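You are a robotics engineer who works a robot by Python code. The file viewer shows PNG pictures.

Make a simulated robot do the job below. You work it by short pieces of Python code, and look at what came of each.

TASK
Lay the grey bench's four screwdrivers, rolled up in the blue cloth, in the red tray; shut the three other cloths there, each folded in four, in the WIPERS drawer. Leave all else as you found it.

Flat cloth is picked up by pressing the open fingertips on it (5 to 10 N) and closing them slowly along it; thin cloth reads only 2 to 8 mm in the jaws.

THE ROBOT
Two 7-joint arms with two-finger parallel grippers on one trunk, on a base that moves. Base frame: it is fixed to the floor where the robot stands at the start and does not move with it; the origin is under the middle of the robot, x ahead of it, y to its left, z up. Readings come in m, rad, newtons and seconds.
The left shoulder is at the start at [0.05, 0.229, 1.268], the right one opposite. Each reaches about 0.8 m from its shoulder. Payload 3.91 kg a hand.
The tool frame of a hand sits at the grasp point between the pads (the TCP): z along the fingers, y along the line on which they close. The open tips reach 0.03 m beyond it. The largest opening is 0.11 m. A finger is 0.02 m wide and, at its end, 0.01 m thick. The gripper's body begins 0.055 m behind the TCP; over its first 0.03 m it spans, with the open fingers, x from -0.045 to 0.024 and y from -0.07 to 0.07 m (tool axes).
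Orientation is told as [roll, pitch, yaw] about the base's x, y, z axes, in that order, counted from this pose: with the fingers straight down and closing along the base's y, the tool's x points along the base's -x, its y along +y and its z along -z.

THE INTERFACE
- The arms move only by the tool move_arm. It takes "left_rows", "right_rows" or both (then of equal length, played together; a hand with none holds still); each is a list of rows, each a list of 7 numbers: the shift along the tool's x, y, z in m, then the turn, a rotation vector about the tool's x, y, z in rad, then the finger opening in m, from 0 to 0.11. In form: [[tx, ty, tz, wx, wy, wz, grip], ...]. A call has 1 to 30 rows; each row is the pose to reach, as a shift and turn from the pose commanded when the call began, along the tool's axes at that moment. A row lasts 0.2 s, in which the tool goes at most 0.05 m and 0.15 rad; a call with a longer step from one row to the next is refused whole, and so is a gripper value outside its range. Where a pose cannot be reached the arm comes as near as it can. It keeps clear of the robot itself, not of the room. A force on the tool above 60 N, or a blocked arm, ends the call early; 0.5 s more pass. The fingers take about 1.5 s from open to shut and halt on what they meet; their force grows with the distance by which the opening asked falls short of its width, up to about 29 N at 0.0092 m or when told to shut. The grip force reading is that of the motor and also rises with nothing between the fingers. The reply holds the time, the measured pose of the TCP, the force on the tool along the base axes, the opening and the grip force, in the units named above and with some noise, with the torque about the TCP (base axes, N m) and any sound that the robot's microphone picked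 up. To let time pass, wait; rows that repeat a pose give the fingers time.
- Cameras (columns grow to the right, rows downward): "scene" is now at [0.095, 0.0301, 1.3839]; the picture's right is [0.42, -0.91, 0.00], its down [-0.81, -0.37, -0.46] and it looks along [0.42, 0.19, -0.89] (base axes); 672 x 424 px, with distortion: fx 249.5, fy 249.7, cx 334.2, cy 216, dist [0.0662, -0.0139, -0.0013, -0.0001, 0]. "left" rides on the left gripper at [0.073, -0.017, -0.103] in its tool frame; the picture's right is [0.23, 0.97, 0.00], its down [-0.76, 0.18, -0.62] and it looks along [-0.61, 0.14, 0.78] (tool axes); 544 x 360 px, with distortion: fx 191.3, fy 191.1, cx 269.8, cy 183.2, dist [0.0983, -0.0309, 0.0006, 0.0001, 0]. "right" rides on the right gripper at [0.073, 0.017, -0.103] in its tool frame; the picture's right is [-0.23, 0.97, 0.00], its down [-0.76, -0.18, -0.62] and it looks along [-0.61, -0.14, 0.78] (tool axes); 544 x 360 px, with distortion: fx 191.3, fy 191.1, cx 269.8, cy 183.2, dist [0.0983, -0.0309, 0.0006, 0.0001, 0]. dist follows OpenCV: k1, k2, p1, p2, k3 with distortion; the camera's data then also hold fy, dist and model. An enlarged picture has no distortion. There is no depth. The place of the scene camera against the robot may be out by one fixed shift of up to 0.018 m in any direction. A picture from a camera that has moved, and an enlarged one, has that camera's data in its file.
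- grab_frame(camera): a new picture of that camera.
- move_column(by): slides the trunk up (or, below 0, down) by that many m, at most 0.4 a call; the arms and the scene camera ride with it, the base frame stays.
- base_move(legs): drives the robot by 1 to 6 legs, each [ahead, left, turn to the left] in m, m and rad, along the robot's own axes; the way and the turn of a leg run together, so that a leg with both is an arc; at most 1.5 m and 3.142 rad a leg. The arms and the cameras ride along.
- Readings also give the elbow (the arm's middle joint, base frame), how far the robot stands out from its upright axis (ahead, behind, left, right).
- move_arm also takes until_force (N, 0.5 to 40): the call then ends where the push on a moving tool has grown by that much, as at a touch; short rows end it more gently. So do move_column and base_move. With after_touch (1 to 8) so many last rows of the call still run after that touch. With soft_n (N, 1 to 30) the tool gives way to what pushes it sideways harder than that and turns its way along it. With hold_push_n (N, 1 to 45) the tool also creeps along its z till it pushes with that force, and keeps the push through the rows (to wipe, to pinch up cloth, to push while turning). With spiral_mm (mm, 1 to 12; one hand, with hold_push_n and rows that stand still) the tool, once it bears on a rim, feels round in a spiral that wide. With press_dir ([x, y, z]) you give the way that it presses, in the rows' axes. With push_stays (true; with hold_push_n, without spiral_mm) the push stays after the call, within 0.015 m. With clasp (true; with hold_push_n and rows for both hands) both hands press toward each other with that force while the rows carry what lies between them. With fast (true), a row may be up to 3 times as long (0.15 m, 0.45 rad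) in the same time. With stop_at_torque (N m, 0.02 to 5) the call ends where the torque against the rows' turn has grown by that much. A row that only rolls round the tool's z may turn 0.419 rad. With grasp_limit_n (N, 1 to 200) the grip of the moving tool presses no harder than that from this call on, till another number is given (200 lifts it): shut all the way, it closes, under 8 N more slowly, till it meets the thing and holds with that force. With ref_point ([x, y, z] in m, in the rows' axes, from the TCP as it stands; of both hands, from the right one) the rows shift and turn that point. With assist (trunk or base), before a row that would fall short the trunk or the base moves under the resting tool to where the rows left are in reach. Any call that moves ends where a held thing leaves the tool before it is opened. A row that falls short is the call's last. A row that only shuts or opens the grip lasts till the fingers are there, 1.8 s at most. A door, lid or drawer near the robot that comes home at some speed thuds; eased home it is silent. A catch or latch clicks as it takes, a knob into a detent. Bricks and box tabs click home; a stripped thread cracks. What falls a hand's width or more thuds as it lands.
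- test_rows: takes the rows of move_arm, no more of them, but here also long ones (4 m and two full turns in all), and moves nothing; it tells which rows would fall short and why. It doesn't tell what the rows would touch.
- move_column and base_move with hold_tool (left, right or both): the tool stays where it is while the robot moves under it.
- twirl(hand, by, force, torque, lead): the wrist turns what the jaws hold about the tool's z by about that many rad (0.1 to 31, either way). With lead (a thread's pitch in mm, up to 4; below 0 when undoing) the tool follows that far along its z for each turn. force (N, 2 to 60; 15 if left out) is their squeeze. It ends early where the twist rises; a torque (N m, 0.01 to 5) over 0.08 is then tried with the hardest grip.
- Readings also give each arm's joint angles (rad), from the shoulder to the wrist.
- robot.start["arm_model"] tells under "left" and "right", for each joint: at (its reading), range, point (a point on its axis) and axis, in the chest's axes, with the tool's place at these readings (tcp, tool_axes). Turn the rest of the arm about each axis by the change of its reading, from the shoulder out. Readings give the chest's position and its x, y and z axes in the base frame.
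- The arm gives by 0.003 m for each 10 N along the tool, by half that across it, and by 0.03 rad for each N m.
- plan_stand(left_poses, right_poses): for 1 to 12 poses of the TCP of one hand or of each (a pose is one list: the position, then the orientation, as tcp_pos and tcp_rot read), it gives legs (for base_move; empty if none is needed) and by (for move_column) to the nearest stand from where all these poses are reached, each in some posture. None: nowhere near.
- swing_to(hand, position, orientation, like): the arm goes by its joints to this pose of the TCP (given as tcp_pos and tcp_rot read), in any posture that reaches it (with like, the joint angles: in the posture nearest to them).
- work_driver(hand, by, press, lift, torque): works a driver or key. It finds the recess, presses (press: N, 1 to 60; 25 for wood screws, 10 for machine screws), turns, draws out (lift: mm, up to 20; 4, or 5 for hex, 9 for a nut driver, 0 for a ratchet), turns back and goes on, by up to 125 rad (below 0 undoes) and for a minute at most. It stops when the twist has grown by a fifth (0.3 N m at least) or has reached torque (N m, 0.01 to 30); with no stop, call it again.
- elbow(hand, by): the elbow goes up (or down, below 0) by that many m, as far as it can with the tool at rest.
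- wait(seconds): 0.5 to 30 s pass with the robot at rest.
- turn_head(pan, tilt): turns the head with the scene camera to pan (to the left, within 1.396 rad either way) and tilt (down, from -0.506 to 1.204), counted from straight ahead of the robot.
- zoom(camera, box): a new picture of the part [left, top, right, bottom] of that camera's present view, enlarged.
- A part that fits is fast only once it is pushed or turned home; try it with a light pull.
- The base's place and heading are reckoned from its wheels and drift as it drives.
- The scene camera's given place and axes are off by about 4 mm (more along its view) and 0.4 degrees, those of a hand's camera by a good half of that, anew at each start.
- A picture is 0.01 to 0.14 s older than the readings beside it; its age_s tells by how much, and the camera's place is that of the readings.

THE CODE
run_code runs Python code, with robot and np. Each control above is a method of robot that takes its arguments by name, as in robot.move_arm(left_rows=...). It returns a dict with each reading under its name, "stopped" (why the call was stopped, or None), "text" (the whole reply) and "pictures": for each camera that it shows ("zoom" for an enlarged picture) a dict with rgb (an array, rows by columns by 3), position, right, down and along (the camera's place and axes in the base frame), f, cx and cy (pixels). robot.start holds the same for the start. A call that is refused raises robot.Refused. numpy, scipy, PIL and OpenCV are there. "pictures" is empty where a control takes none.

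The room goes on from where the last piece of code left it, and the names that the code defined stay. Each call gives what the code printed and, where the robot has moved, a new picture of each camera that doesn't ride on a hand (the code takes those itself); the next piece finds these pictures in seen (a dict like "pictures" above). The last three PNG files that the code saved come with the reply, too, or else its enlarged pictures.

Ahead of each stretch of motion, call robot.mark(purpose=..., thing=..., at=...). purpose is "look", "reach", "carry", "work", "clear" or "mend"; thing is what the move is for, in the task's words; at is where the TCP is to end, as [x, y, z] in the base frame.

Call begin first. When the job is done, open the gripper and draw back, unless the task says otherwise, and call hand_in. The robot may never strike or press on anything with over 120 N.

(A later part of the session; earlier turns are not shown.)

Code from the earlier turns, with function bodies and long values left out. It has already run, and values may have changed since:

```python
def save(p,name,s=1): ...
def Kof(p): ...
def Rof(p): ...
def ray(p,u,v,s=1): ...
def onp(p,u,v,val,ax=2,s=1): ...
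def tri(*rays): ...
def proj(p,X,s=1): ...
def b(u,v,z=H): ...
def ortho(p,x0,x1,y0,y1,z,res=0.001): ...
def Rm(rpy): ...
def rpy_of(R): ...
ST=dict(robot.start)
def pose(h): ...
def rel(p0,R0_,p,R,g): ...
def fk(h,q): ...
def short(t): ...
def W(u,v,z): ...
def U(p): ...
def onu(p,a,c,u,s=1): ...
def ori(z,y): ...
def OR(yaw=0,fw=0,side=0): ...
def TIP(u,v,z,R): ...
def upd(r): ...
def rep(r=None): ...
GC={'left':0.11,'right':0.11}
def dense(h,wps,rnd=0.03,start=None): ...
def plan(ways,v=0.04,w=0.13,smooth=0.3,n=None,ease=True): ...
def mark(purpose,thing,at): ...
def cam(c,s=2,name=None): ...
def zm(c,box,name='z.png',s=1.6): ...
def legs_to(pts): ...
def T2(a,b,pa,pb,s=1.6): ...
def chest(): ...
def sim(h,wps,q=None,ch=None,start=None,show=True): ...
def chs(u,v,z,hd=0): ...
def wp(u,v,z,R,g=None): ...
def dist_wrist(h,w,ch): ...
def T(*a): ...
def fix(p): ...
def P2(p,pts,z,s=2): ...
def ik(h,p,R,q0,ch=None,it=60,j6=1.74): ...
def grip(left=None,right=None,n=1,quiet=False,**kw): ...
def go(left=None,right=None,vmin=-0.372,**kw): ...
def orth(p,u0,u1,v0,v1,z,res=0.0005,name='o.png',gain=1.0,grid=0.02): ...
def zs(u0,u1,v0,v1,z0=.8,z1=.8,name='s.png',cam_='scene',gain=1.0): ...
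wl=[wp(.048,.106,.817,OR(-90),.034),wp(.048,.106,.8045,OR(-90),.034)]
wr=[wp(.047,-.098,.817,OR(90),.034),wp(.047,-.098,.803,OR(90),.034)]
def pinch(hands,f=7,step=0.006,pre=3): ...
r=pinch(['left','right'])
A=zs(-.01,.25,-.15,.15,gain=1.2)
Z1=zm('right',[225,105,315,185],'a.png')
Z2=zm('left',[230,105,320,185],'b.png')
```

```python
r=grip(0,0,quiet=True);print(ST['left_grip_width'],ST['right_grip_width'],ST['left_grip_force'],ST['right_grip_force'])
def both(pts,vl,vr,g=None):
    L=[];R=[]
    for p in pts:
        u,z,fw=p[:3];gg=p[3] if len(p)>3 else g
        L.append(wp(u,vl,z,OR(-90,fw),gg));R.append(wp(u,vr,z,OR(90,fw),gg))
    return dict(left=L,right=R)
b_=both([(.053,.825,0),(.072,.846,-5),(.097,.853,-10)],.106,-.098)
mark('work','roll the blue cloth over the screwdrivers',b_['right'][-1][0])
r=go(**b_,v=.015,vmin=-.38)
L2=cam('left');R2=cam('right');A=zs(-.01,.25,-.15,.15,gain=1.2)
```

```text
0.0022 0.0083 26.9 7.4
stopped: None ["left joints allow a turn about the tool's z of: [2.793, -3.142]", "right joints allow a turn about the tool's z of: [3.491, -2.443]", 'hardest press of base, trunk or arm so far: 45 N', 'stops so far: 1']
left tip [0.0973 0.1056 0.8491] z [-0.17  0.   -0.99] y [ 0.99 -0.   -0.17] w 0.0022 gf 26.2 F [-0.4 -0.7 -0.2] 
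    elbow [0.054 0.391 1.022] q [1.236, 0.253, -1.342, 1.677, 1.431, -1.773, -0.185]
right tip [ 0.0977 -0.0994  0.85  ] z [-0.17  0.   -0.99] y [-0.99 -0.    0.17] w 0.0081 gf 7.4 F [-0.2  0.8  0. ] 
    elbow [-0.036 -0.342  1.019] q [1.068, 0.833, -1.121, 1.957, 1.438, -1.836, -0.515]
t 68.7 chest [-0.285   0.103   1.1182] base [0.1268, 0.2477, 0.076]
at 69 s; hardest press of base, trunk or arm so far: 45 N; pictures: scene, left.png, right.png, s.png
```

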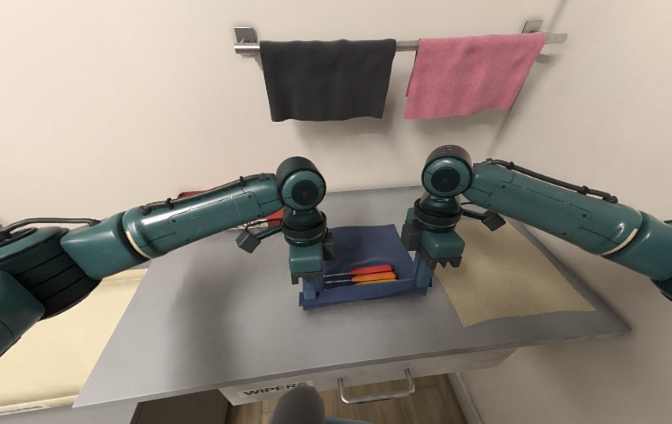

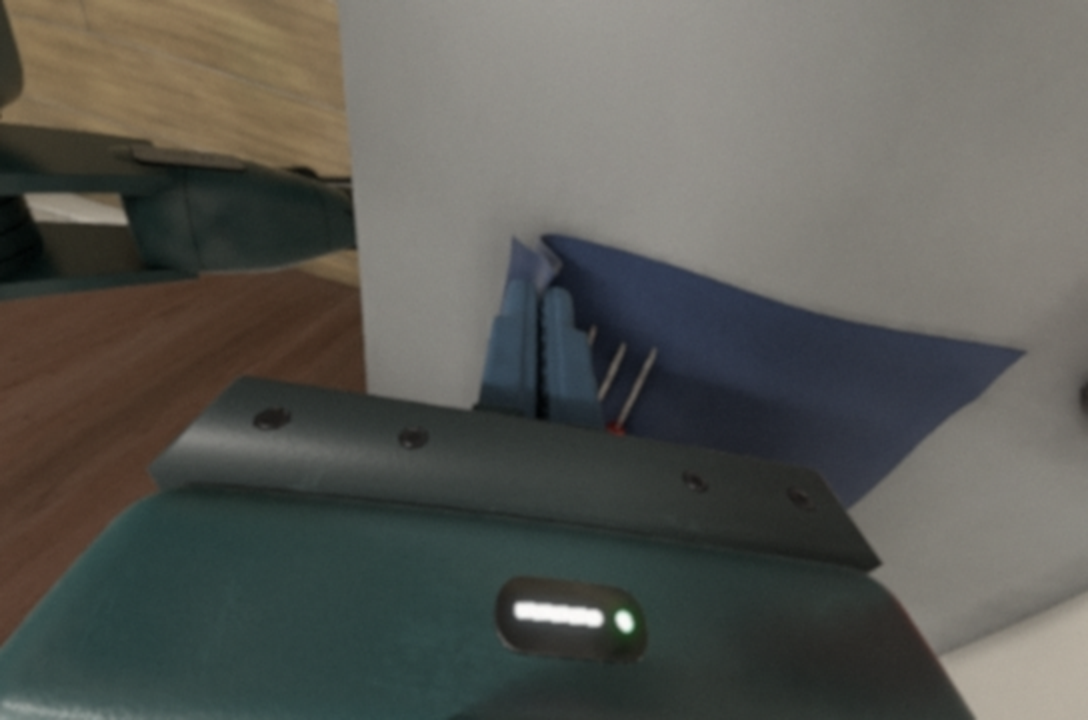

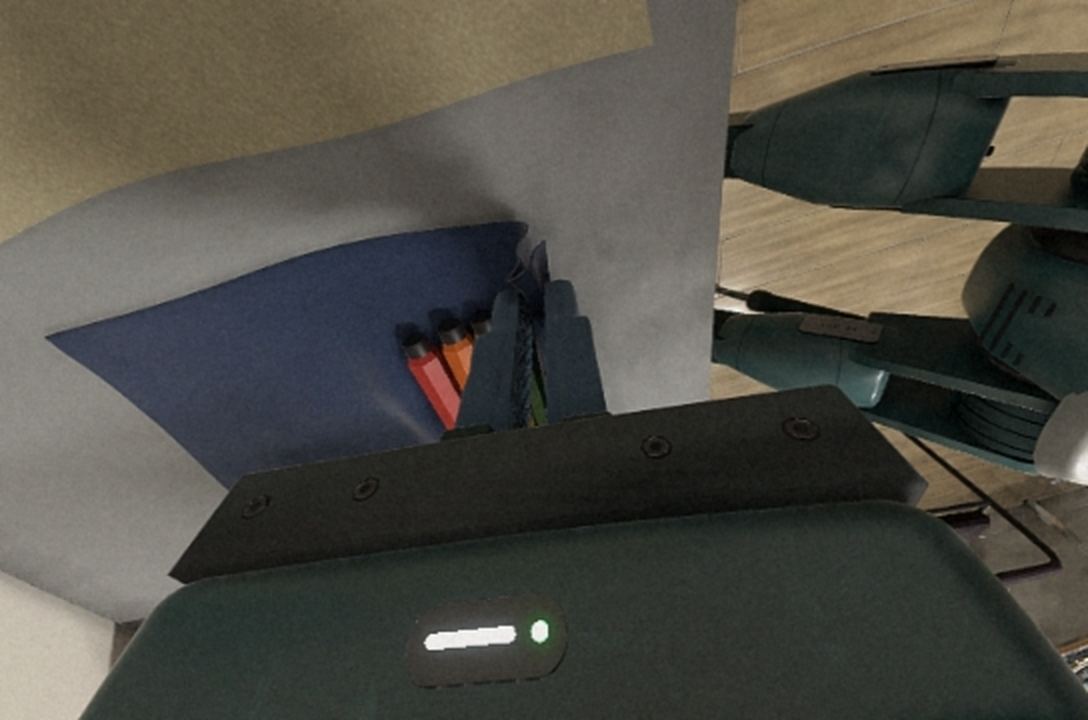

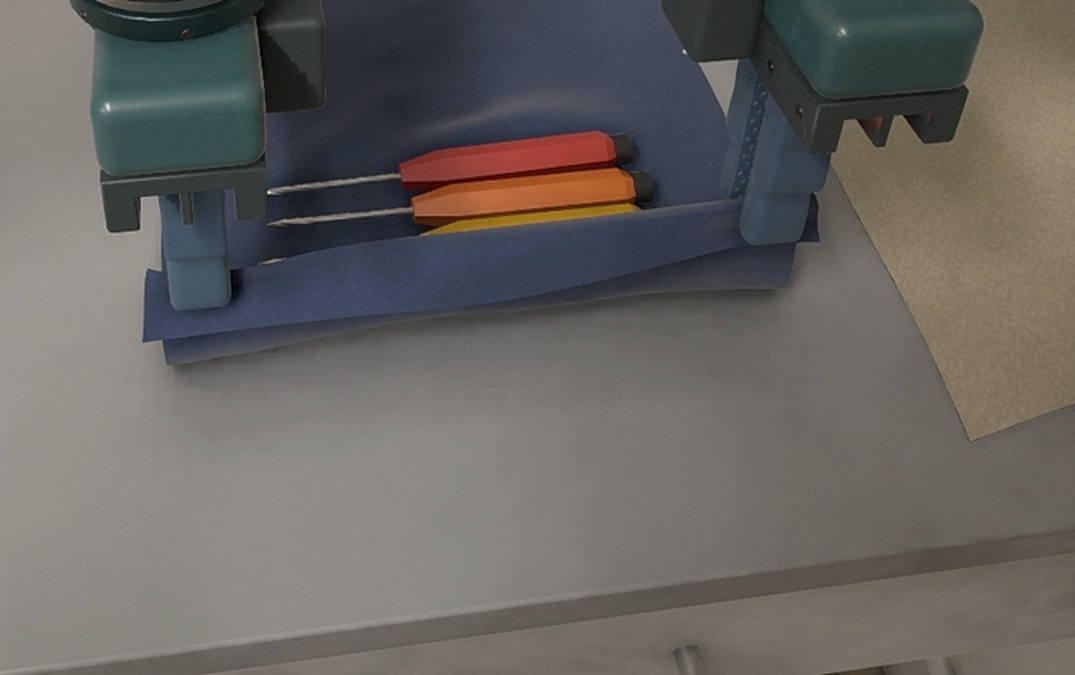

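```python
b_=both([(.125,.848,-22),(.148,.836,-36)],.106,-.098)
sim('left',b_['left']);sim('right',b_['right'])
mark('work','roll the blue cloth over the screwdrivers',b_['right'][-1][0])
r=go(**b_,v=.012,w=.1,vmin=-.375)
L2=cam('left');R2=cam('right');A=zs(.05,.33,-.15,.15,gain=1.2)
```

```text
left err 0.0000 (max 0.0000) elbow [0.066 0.371 1.052] minv 0.371 q [ 1.35  0.19 -1.46  1.35  1.7  -1.74 -0.39]
left err 0.0001 (max 0.0001) elbow [0.073 0.314 1.087] minv 0.314 q [ 1.49  0.   -1.83  0.87  2.14 -1.74 -0.73]
right err 0.0000 (max 0.0000) elbow [ 0.005 -0.319  1.076] minv -0.346 q [ 1.39  0.74 -1.53  1.63  1.74 -1.74 -0.66]
right err 0.0000 (max 0.0000) elbow [ 0.044 -0.262  1.109] minv -0.346 q [ 1.56  0.52 -1.92  1.22  2.08 -1.74 -0.92]
stopped: None ["left joints allow a turn about the tool's z of: [2.269, -3.665]", "right joints allow a turn about the tool's z of: [3.84, -2.094]", 'hardest press of base, trunk or arm so far: 45 N', 'stops so far: 1']
left tip [0.1476 0.1062 0.8355] z [-0.59 -0.   -0.81] y [ 0.81  0.   -0.59] w 0.0022 gf 26.4 F [-0.4 -0.3  0. ] 
    elbow [0.065 0.317 1.039] q [1.307, 0.014, -1.433, 0.867, 1.773, -1.911, -0.654]
right tip [ 0.1475 -0.0984  0.8363] z [-0.59  0.   -0.81] y [-0.81  0.    0.59] w 0.0077 gf 6.8 F [0.  0.4 0.3] 
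    elbow [ 0.033 -0.27   1.053] q [1.328, 0.548, -1.494, 1.222, 1.799, -1.937, -0.838]
t 70.7 chest [-0.2853  0.103   1.118 ] base [0.1268, 0.2477, 0.076]
at 71 s; hardest press of base, trunk or arm so far: 45 N; pictures: scene, left.png, right.png, s.png
```

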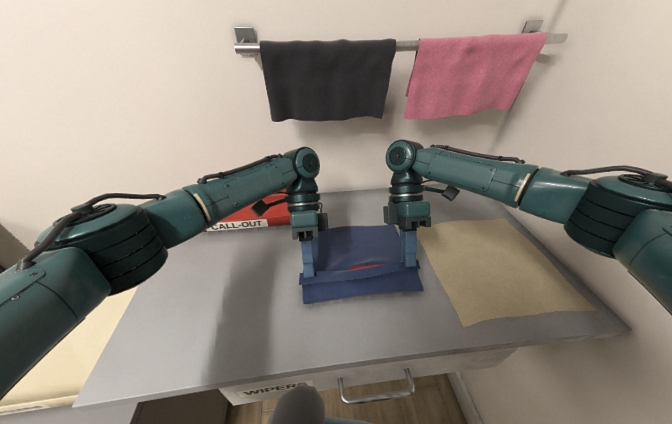

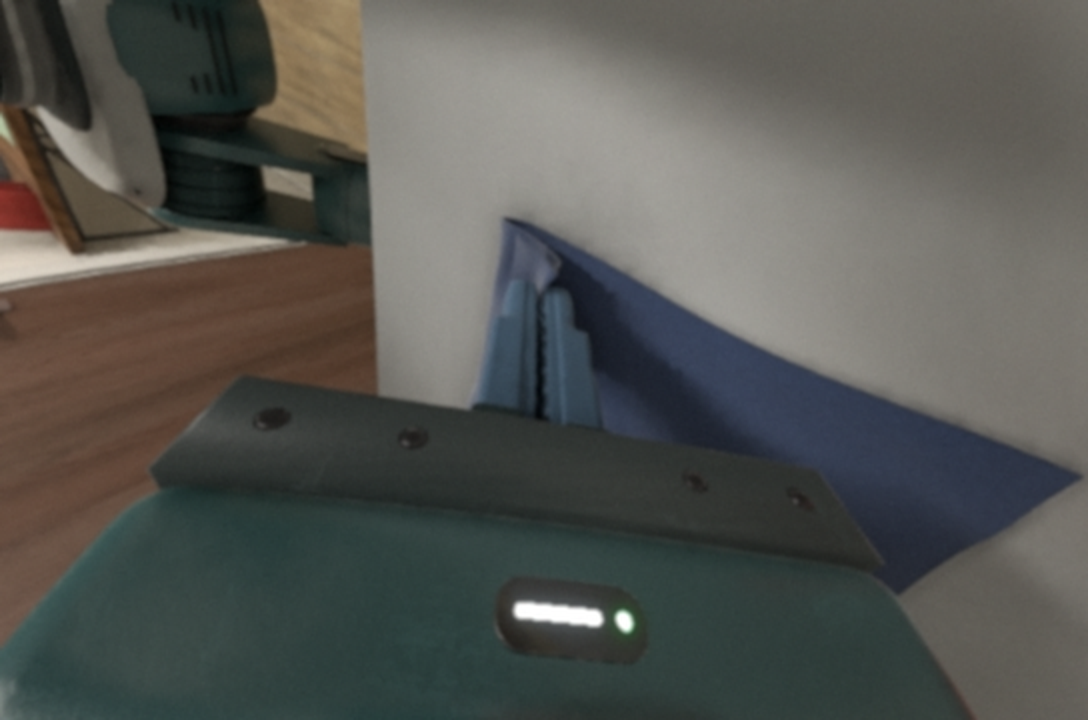

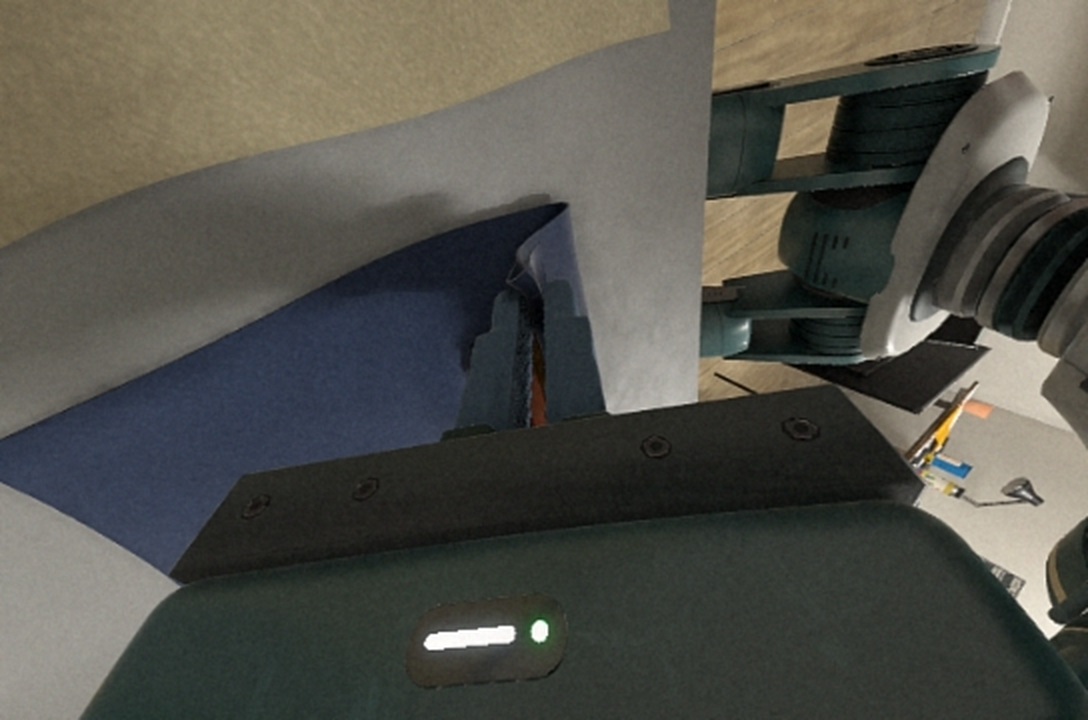

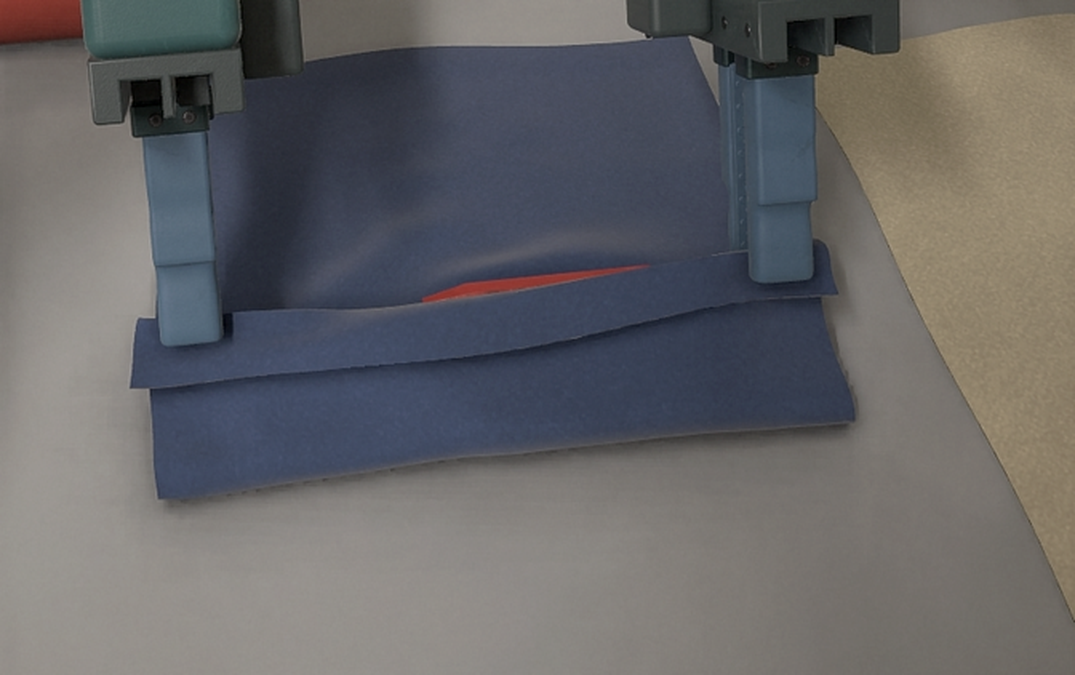

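```python
r=go(**both([(.153,.829,-36)],.106,-.098),v=.006,quiet=True)
b_=both([(.156,.831,-36,.02),(.165,.842,-36,.04),(.185,.868,-28,.04)],.106,-.098)
mark('clear','blue cloth',b_['right'][-1][0])
r=go(**b_,v=[.002,.005,.015])
L2=cam('left');R2=cam('right');A=zs(.05,.33,-.15,.15,gain=1.2)
```

```text
stopped: None ["left joints allow a turn about the tool's z of: [2.269, -3.665]", "right joints allow a turn about the tool's z of: [4.189, -2.094]", 'hardest press of base, trunk or arm so far: 45 N', 'stops so far: 1']
left tip [0.1847 0.1055 0.869 ] z [-0.47  0.   -0.88] y [ 0.88 -0.   -0.47] w 0.0401 gf 0.1 F [-0.4 -0.3 -0.2] 
    elbow [0.071 0.312 1.068] q [1.4, 0.0, -1.415, 0.843, 1.712, -1.895, -0.686]
right tip [ 0.1849 -0.0979  0.8689] z [-0.47 -0.01 -0.88] y [-0.88 -0.    0.47] w 0.041 gf 0.0 F [0.  0.4 0. ] 
    elbow [ 0.042 -0.265  1.092] q [1.484, 0.531, -1.6, 1.19, 1.834, -1.866, -0.881]
t 74.1 chest [-0.285   0.103   1.1172] base [0.1268, 0.2477, 0.076]
at 74 s; hardest press of base, trunk or arm so far: 45 N; pictures: scene, left.png, right.png, s.png
```

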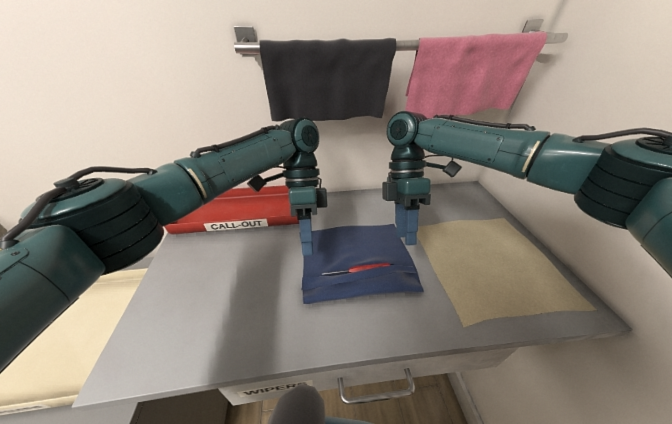

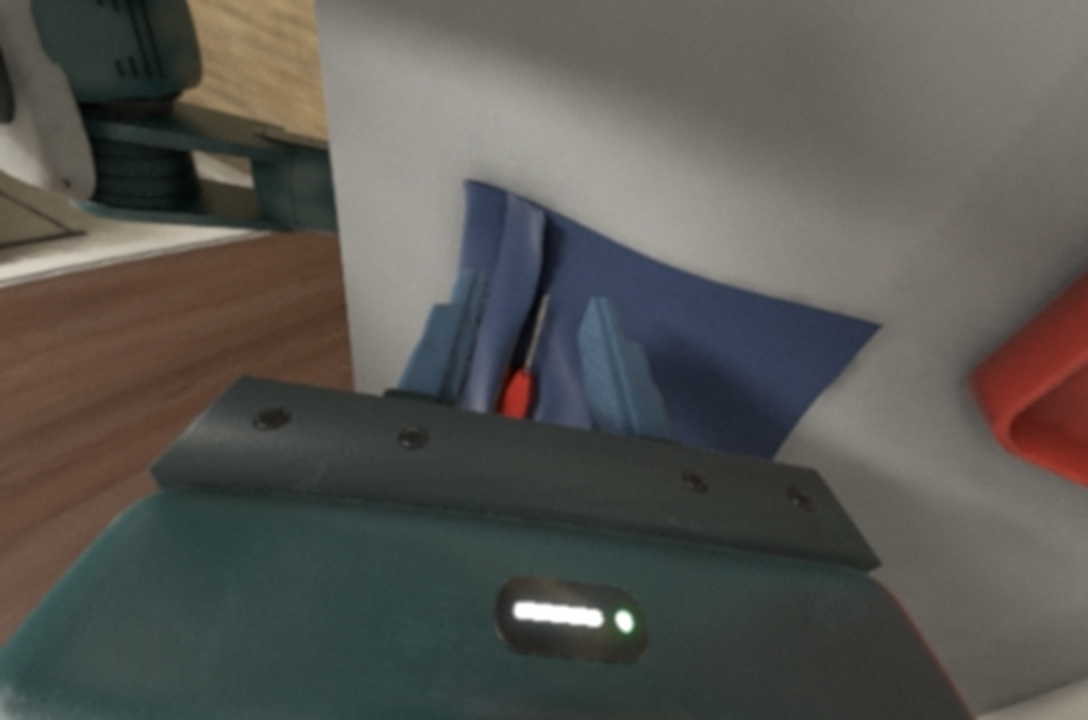

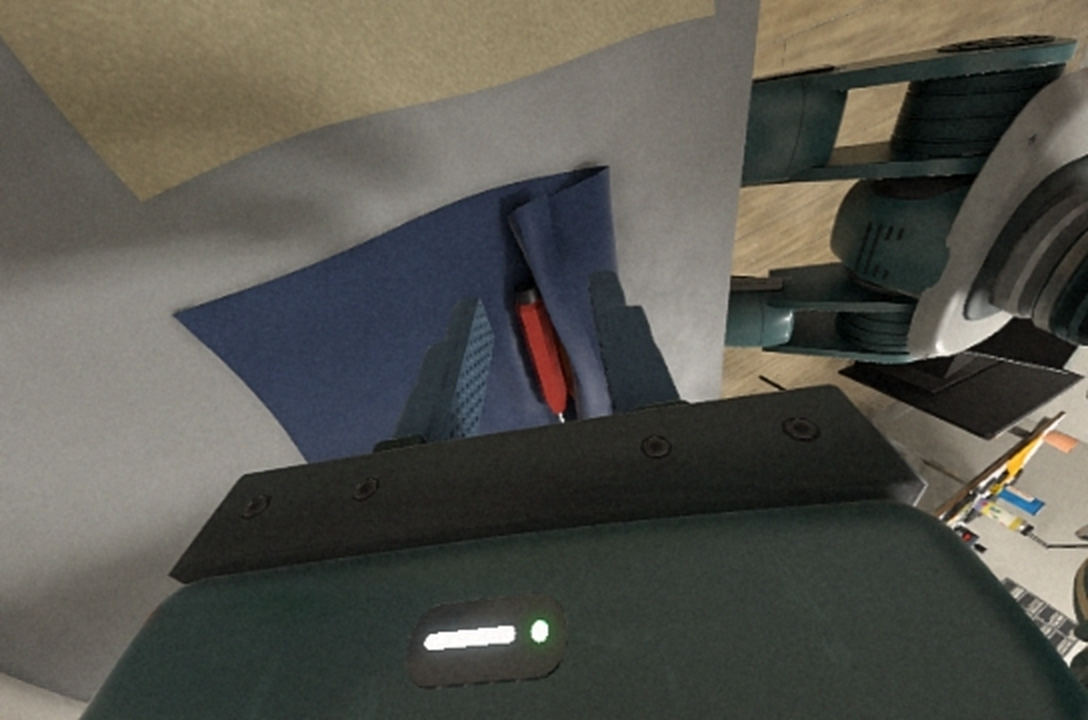

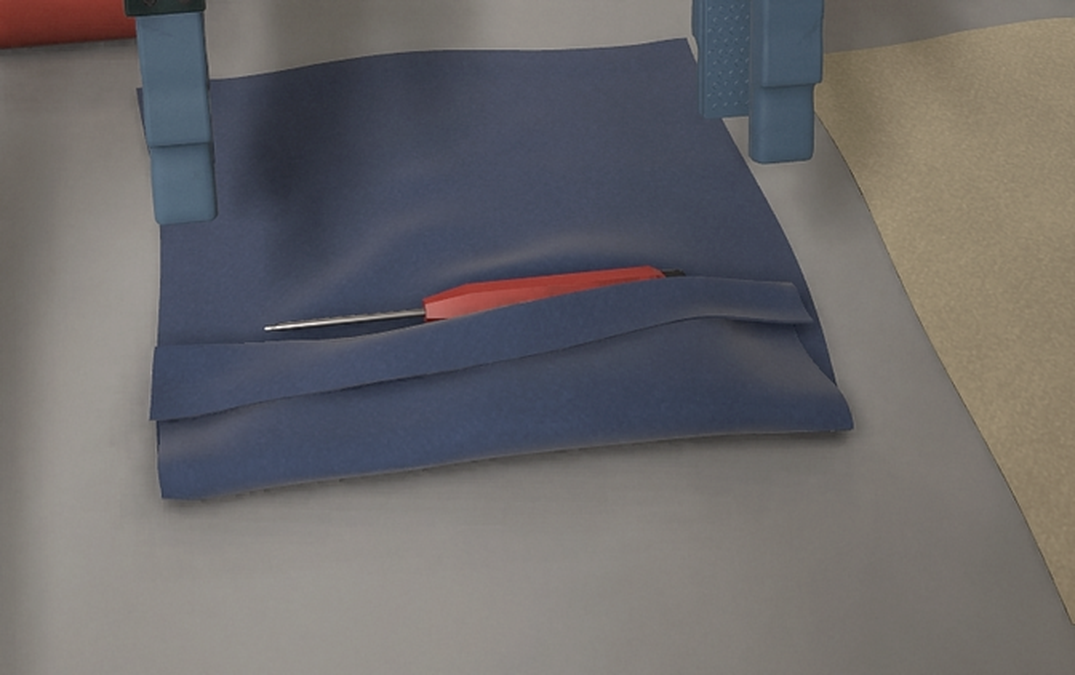

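```python
def zg(c,box,name,gain=1.5):
    p=robot.zoom(camera=c,box=[int(round(x)) for x in box])['pictures']['zoom'];save({'rgb':(255*(p['rgb']/255.)**(1/gain)).astype('u1')},name,1.6);return fix(p) if c=='scene' else p
Z1=zg('right',[215,70,345,215],'a.png',1.7);Z2=zg('left',[205,75,335,215],'b.png',1.5)
A=zg('scene',[295,255,430,312],'c.png',1.4)
```

```text
at 74 s; hardest press of base, trunk or arm so far: 45 N; pictures: a.png, b.png, c.png
```

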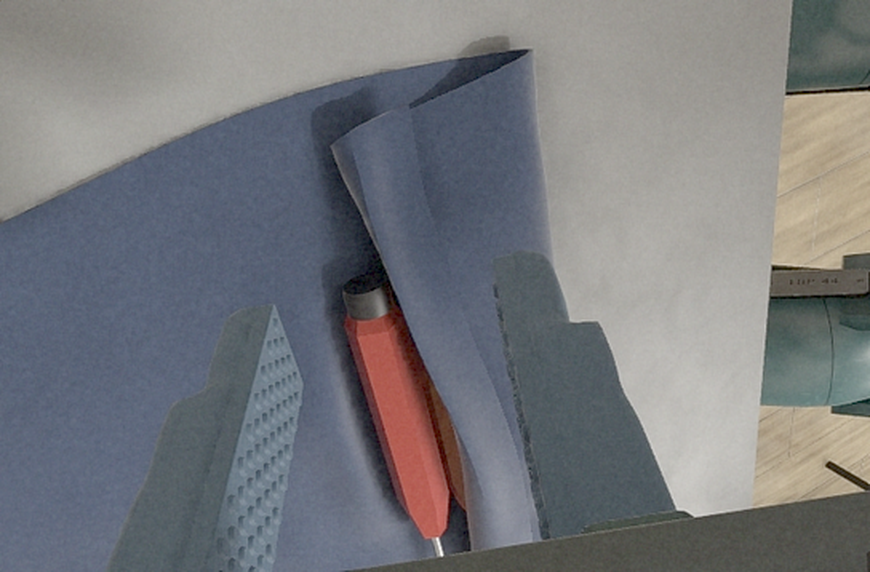

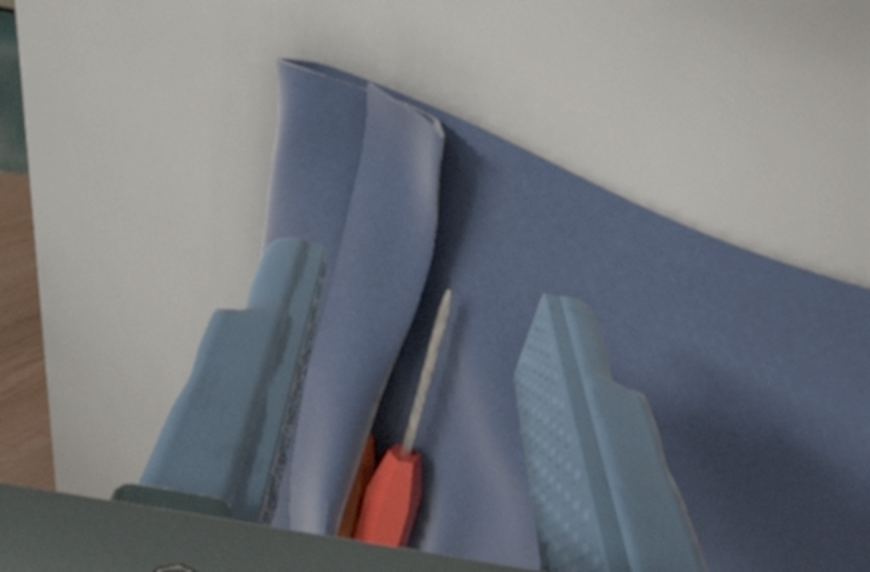

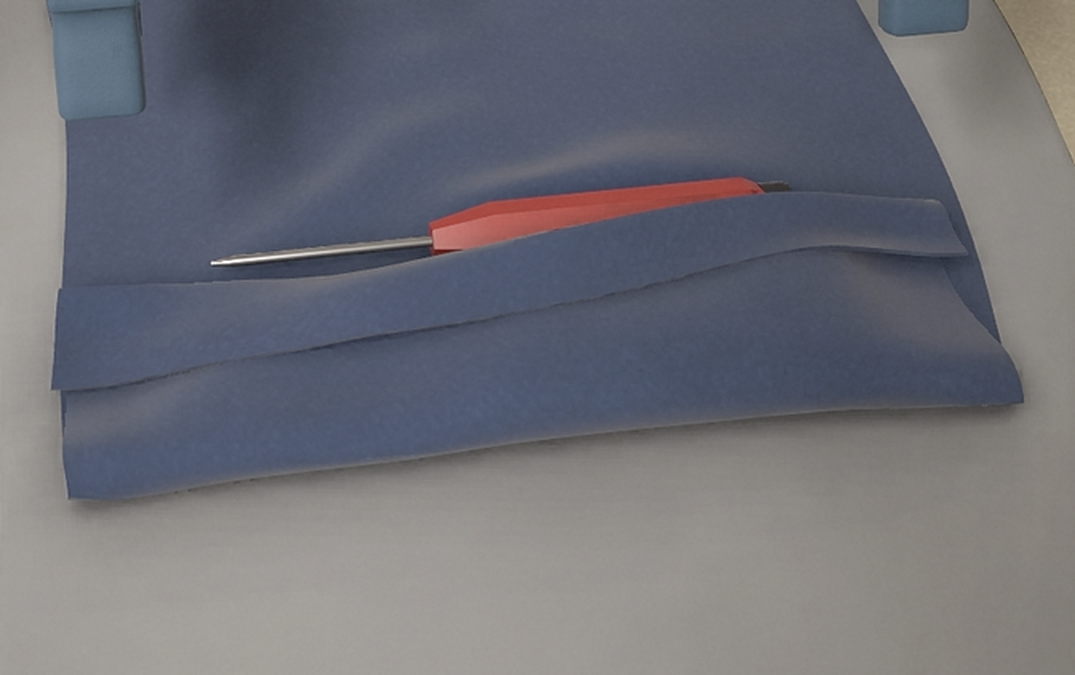

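```python
print('L hem edge',T((A,52,389,1.6),(Z2,369,83,1.6)))
print('L hem fold',T((A,60,288,1.6),(Z2,442,128,1.6)))
print('L fold',T((A,68,497,1.6),(Z2,280,60,1.6)))
print('R hem edge',T((A,967,254,1.6),(Z1,410,109,1.6)))
print('R hem fold',T((A,938,201,1.6),(Z1,332,146,1.6)))
print('R fold',T((A,1023,402,1.6),(Z1,531,50,1.6)))
print('red tip',T((A,211,264,1.6),(Z2,449,290,1.6)),'neck',T((A,432,241,1.6),(Z2,407,451,1.6),(Z1,436,538,1.6)))
print('hem edge mid',P2(A,[(150,377),(300,348),(450,324),(600,297),(750,260),(850,246)],.823,1.6))
print('far corners',P2(L2,[(881,325)],.801),P2(R2,[(175,316)],.801))
```

```text
L hem edge (array([0.1306, 0.1241, 0.8113]), [0.0008, 0.0008])
L hem fold (array([0.1555, 0.1219, 0.818 ]), [0.0002, 0.0002])
L fold (array([0.1022, 0.1208, 0.8087]), [0.0012, 0.0012])
R hem edge (array([ 0.1441, -0.1177,  0.8101]), [0.0015, 0.0015])
R hem fold (array([ 0.1649, -0.1166,  0.8071]), [0.0028, 0.0028])
R fold (array([ 0.1024, -0.1185,  0.8042]), [0.0012, 0.0012])
red tip (array([0.1645, 0.0813, 0.8103]), [0.001, 0.001]) neck (array([0.1662, 0.0228, 0.8093]), [0.0011, 0.0014, 0.0022])
hem edge mid [[ 0.1233  0.1     0.823 ]
 [ 0.1271  0.0624  0.823 ]
 [ 0.1296  0.0241  0.823 ]
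 [ 0.133  -0.0152  0.823 ]
 [ 0.1395 -0.0563  0.823 ]
 [ 0.1407 -0.0834  0.823 ]]
far corners [[0.3031 0.1241 0.801 ]] [[ 0.3078 -0.1216  0.801 ]]
at 74 s; hardest press of base, trunk or arm so far: 45 N; pictures: none, as the robot has not moved
```

```python
g=.06
def dz(uL,uR,zL,zR,fw=-3): return wp(uL+g/2,.103,zL,OR(-90,fw),g),wp(uR+g/2,-.099,zR,OR(90,fw),g)
ps=[dz(.116,.127,.84,.838),dz(.116,.127,.8085,.8055)]
mark('mend','hem of the blue cloth',ps[-1][1][0])
r=go(left=[p[0] for p in ps],right=[p[1] for p in ps],v=[.03,.012],quiet=True)
ps=[dz(.15,.161,.8085,.8055)]
r=go(left=[p[0] for p in ps],right=[p[1] for p in ps],v=.008)
Z1=zg('right',[215,70,345,215],'a.png',1.7);Z2=zg('left',[205,75,335,215],'b.png',1.5)
A=zg('scene',[295,245,430,312],'c.png',1.4)
```

```text
stopped: None ["left joints allow a turn about the tool's z of: [2.618, -3.665]", "right joints allow a turn about the tool's z of: [3.665, -2.269]", 'hardest press of base, trunk or arm so far: 45 N', 'stops so far: 1']
left tip [0.1797 0.1029 0.809 ] z [-0.05  0.   -1.  ] y [ 1.    0.01 -0.05] w 0.0598 gf 0.0 F [-0.4 -0.4 -0.3] 
    elbow [0.064 0.374 1.048] q [1.335, 0.199, -1.532, 1.398, 1.391, -1.545, -0.368]
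right tip [ 0.1911 -0.0986  0.8056] z [-0.05  0.   -1.  ] y [-1.    0.    0.05] w 0.0601 gf 0.0 F [-0.1  0.2  0.2] 
    elbow [ 0.005 -0.319  1.078] q [1.407, 0.737, -1.637, 1.627, 1.48, -1.436, -0.665]
t 78.0 chest [-0.2852  0.1029  1.1191] base [0.1268, 0.2477, 0.076]
at 78 s; hardest press of base, trunk or arm so far: 45 N; pictures: scene, a.png, b.png, c.png
```

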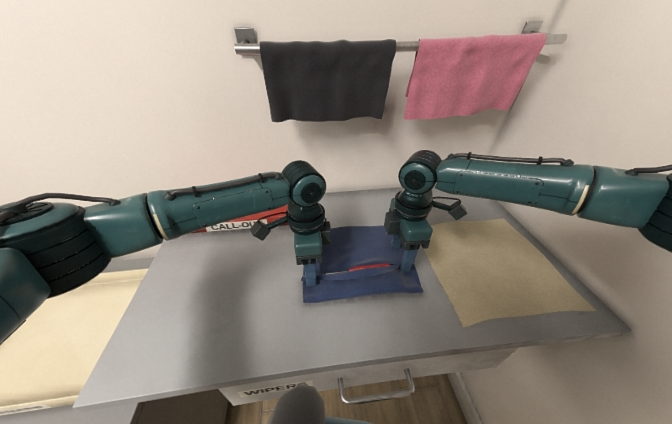

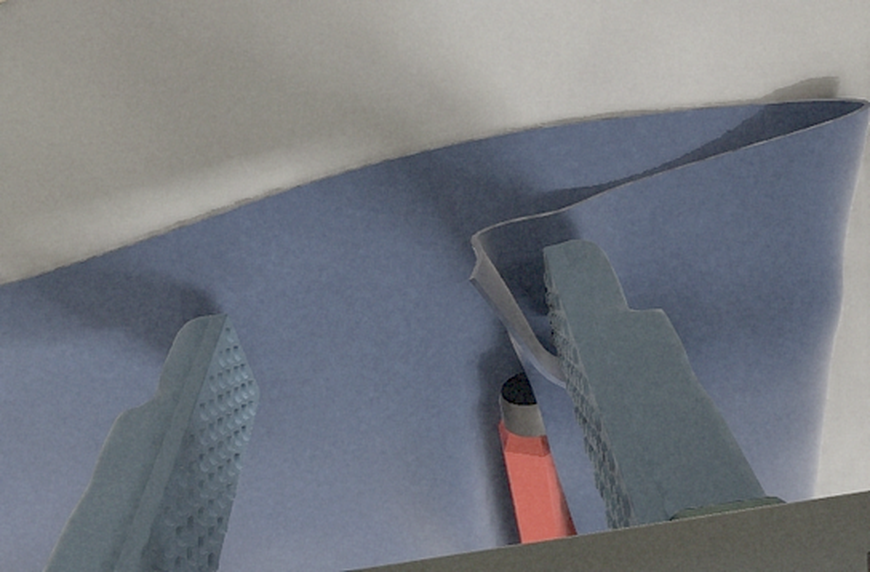

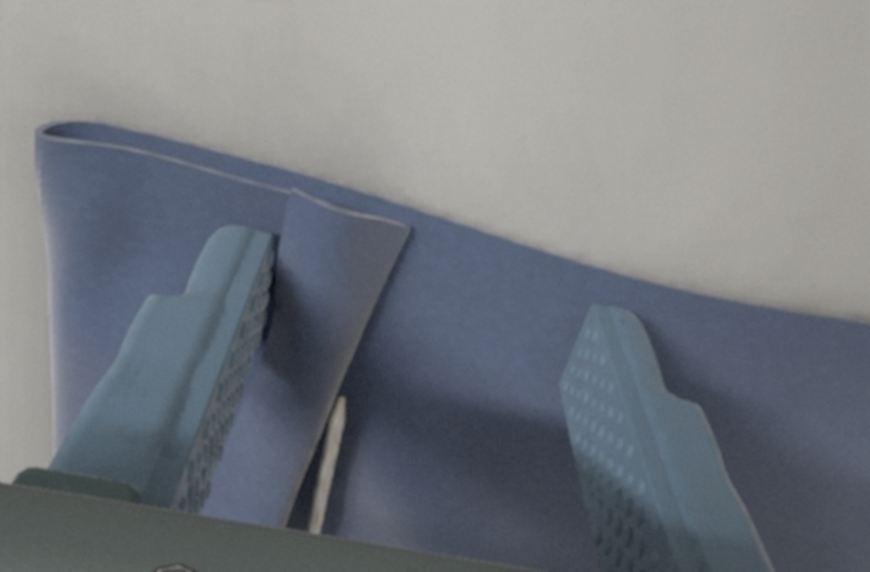

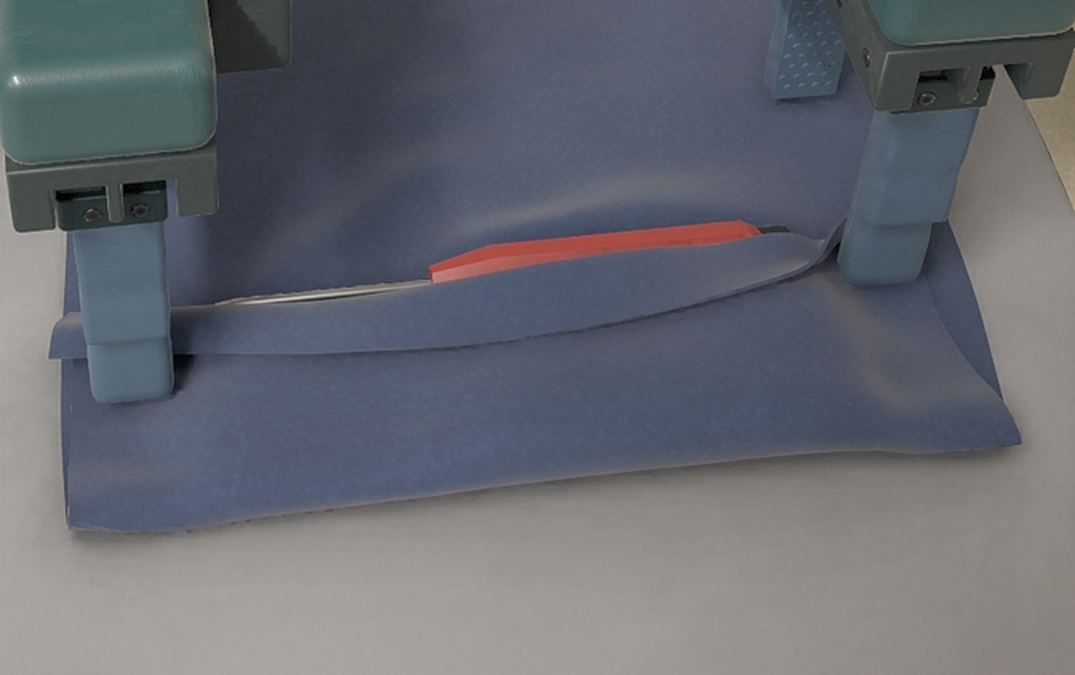

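```python
ps=[dz(.19,.195,.8085,.8055)]
mark('mend','hem of the blue cloth',ps[-1][1][0])
r=go(left=[p[0] for p in ps],right=[p[1] for p in ps],v=.008)
Z1=zg('right',[215,70,345,215],'a.png',1.7);Z2=zg('left',[205,75,335,215],'b.png',1.5)
A=zg('scene',[295,245,430,312],'c.png',1.4)
```

```text
stopped: None ["left joints allow a turn about the tool's z of: [2.443, -3.491]", "right joints allow a turn about the tool's z of: [3.665, -2.094]", 'hardest press of base, trunk or arm so far: 45 N', 'stops so far: 1']
left tip [0.2202 0.1022 0.8074] z [-0.05 -0.   -1.  ] y [ 1.   -0.   -0.05] w 0.0598 gf 0.2 F [-0.  -0.4 -0.2] 
    elbow [0.067 0.353 1.05 ] q [1.342, 0.129, -1.513, 1.182, 1.4, -1.536, -0.527]
right tip [ 0.2251 -0.0988  0.805 ] z [-0.06 -0.   -1.  ] y [-1.   -0.    0.06] w 0.0601 gf 0.1 F [-0.3 -0.1  0. ] 
    elbow [ 0.02  -0.3    1.076] q [1.405, 0.66, -1.618, 1.456, 1.497, -1.447, -0.768]
t 79.4 chest [-0.2849  0.1029  1.1191] base [0.1268, 0.2477, 0.076]
at 79 s; hardest press of base, trunk or arm so far: 45 N; pictures: scene, a.png, b.png, c.png
```

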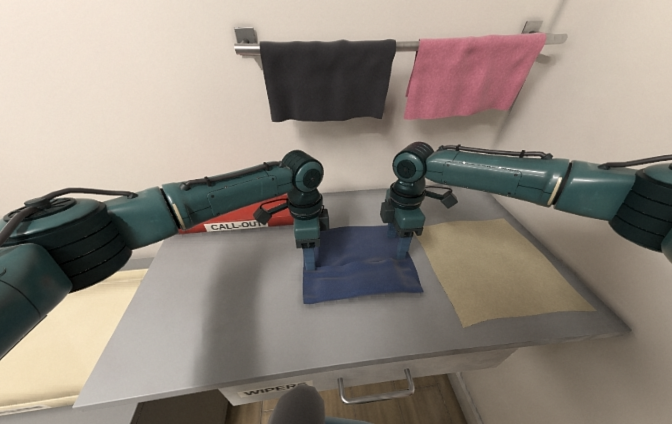

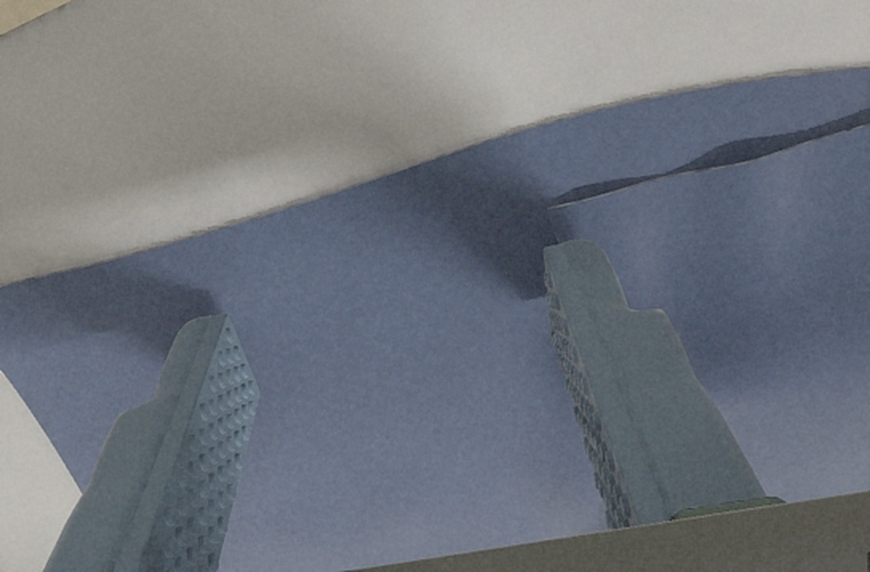

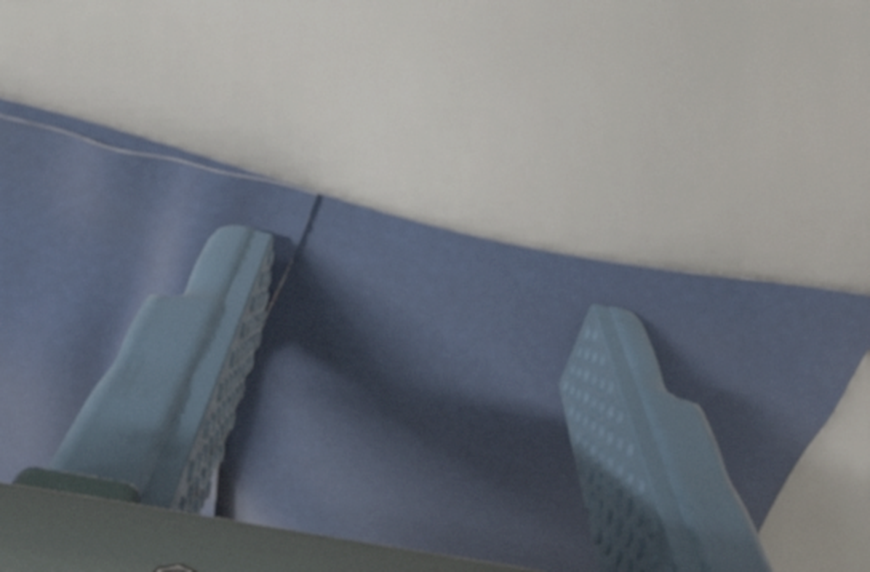

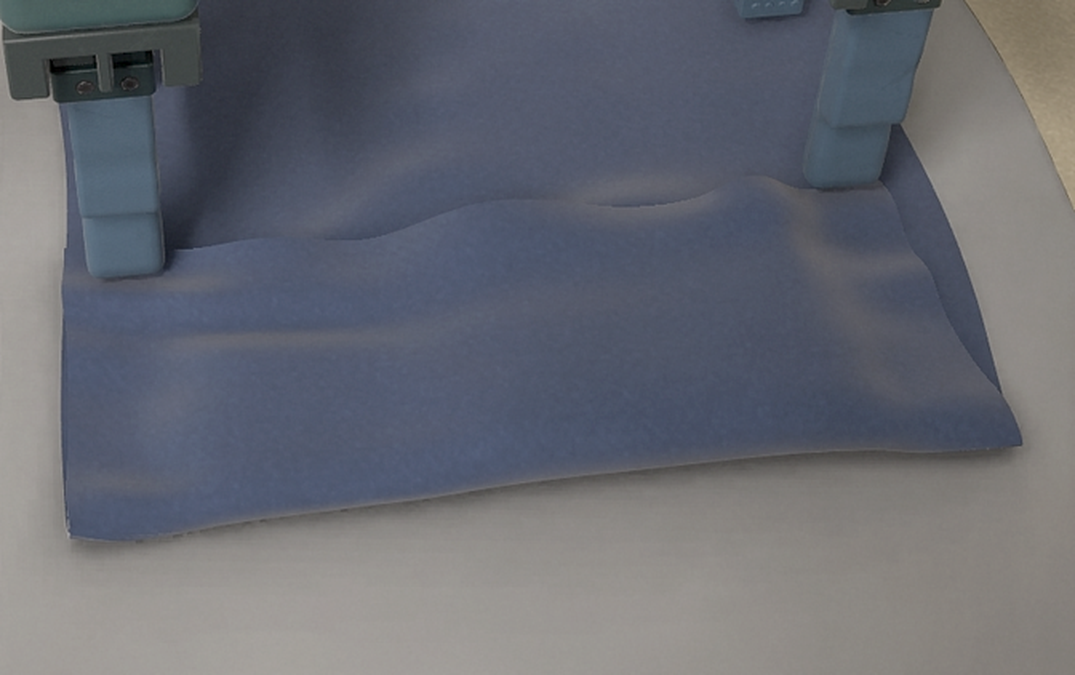

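```python
wl=[wp(.232,.103,.828,OR(-90,-2),.05),wp(.29,.103,.826,OR(-90),.019)]
wr=[wp(.237,-.099,.826,OR(90,-2),.05),wp(.295,-.099,.824,OR(90),.019)]
mark('reach','far corners of the blue cloth',TIP(.295,-.099,.802,OR(90)))
r=go(left=wl,right=wr,v=[.012,.012])
Z1=zg('right',[205,75,345,215],'a.png',1.5);Z2=zg('left',[205,75,345,215],'b.png',1.4)
A=zg('scene',[295,215,430,312],'c.png',1.4)
```

```text
stopped: None ["left joints allow a turn about the tool's z of: [2.094, -3.84]", "right joints allow a turn about the tool's z of: [3.84, -1.92]", 'hardest press of base, trunk or arm so far: 45 N', 'stops so far: 1']
left tip [0.2904 0.1043 0.8267] z [-0. -0. -1.] y [ 1.  0. -0.] w 0.0185 gf 0.0 F [ 0.1 -0.4 -0.4] 
    elbow [0.07  0.307 1.067] q [1.395, -0.017, -1.477, 0.792, 1.384, -1.518, -0.764]
right tip [ 0.2952 -0.0997  0.8247] z [ 0.   -0.01 -1.  ] y [-1.  0. -0.] w 0.0191 gf 0.0 F [-0.3  0.   0.1] 
    elbow [ 0.044 -0.259  1.084] q [1.447, 0.51, -1.602, 1.141, 1.503, -1.445, -0.93]
t 81.5 chest [-0.2852  0.103   1.1195] base [0.1268, 0.2477, 0.076]
at 81 s; hardest press of base, trunk or arm so far: 45 N; pictures: scene, a.png, b.png, c.png
```

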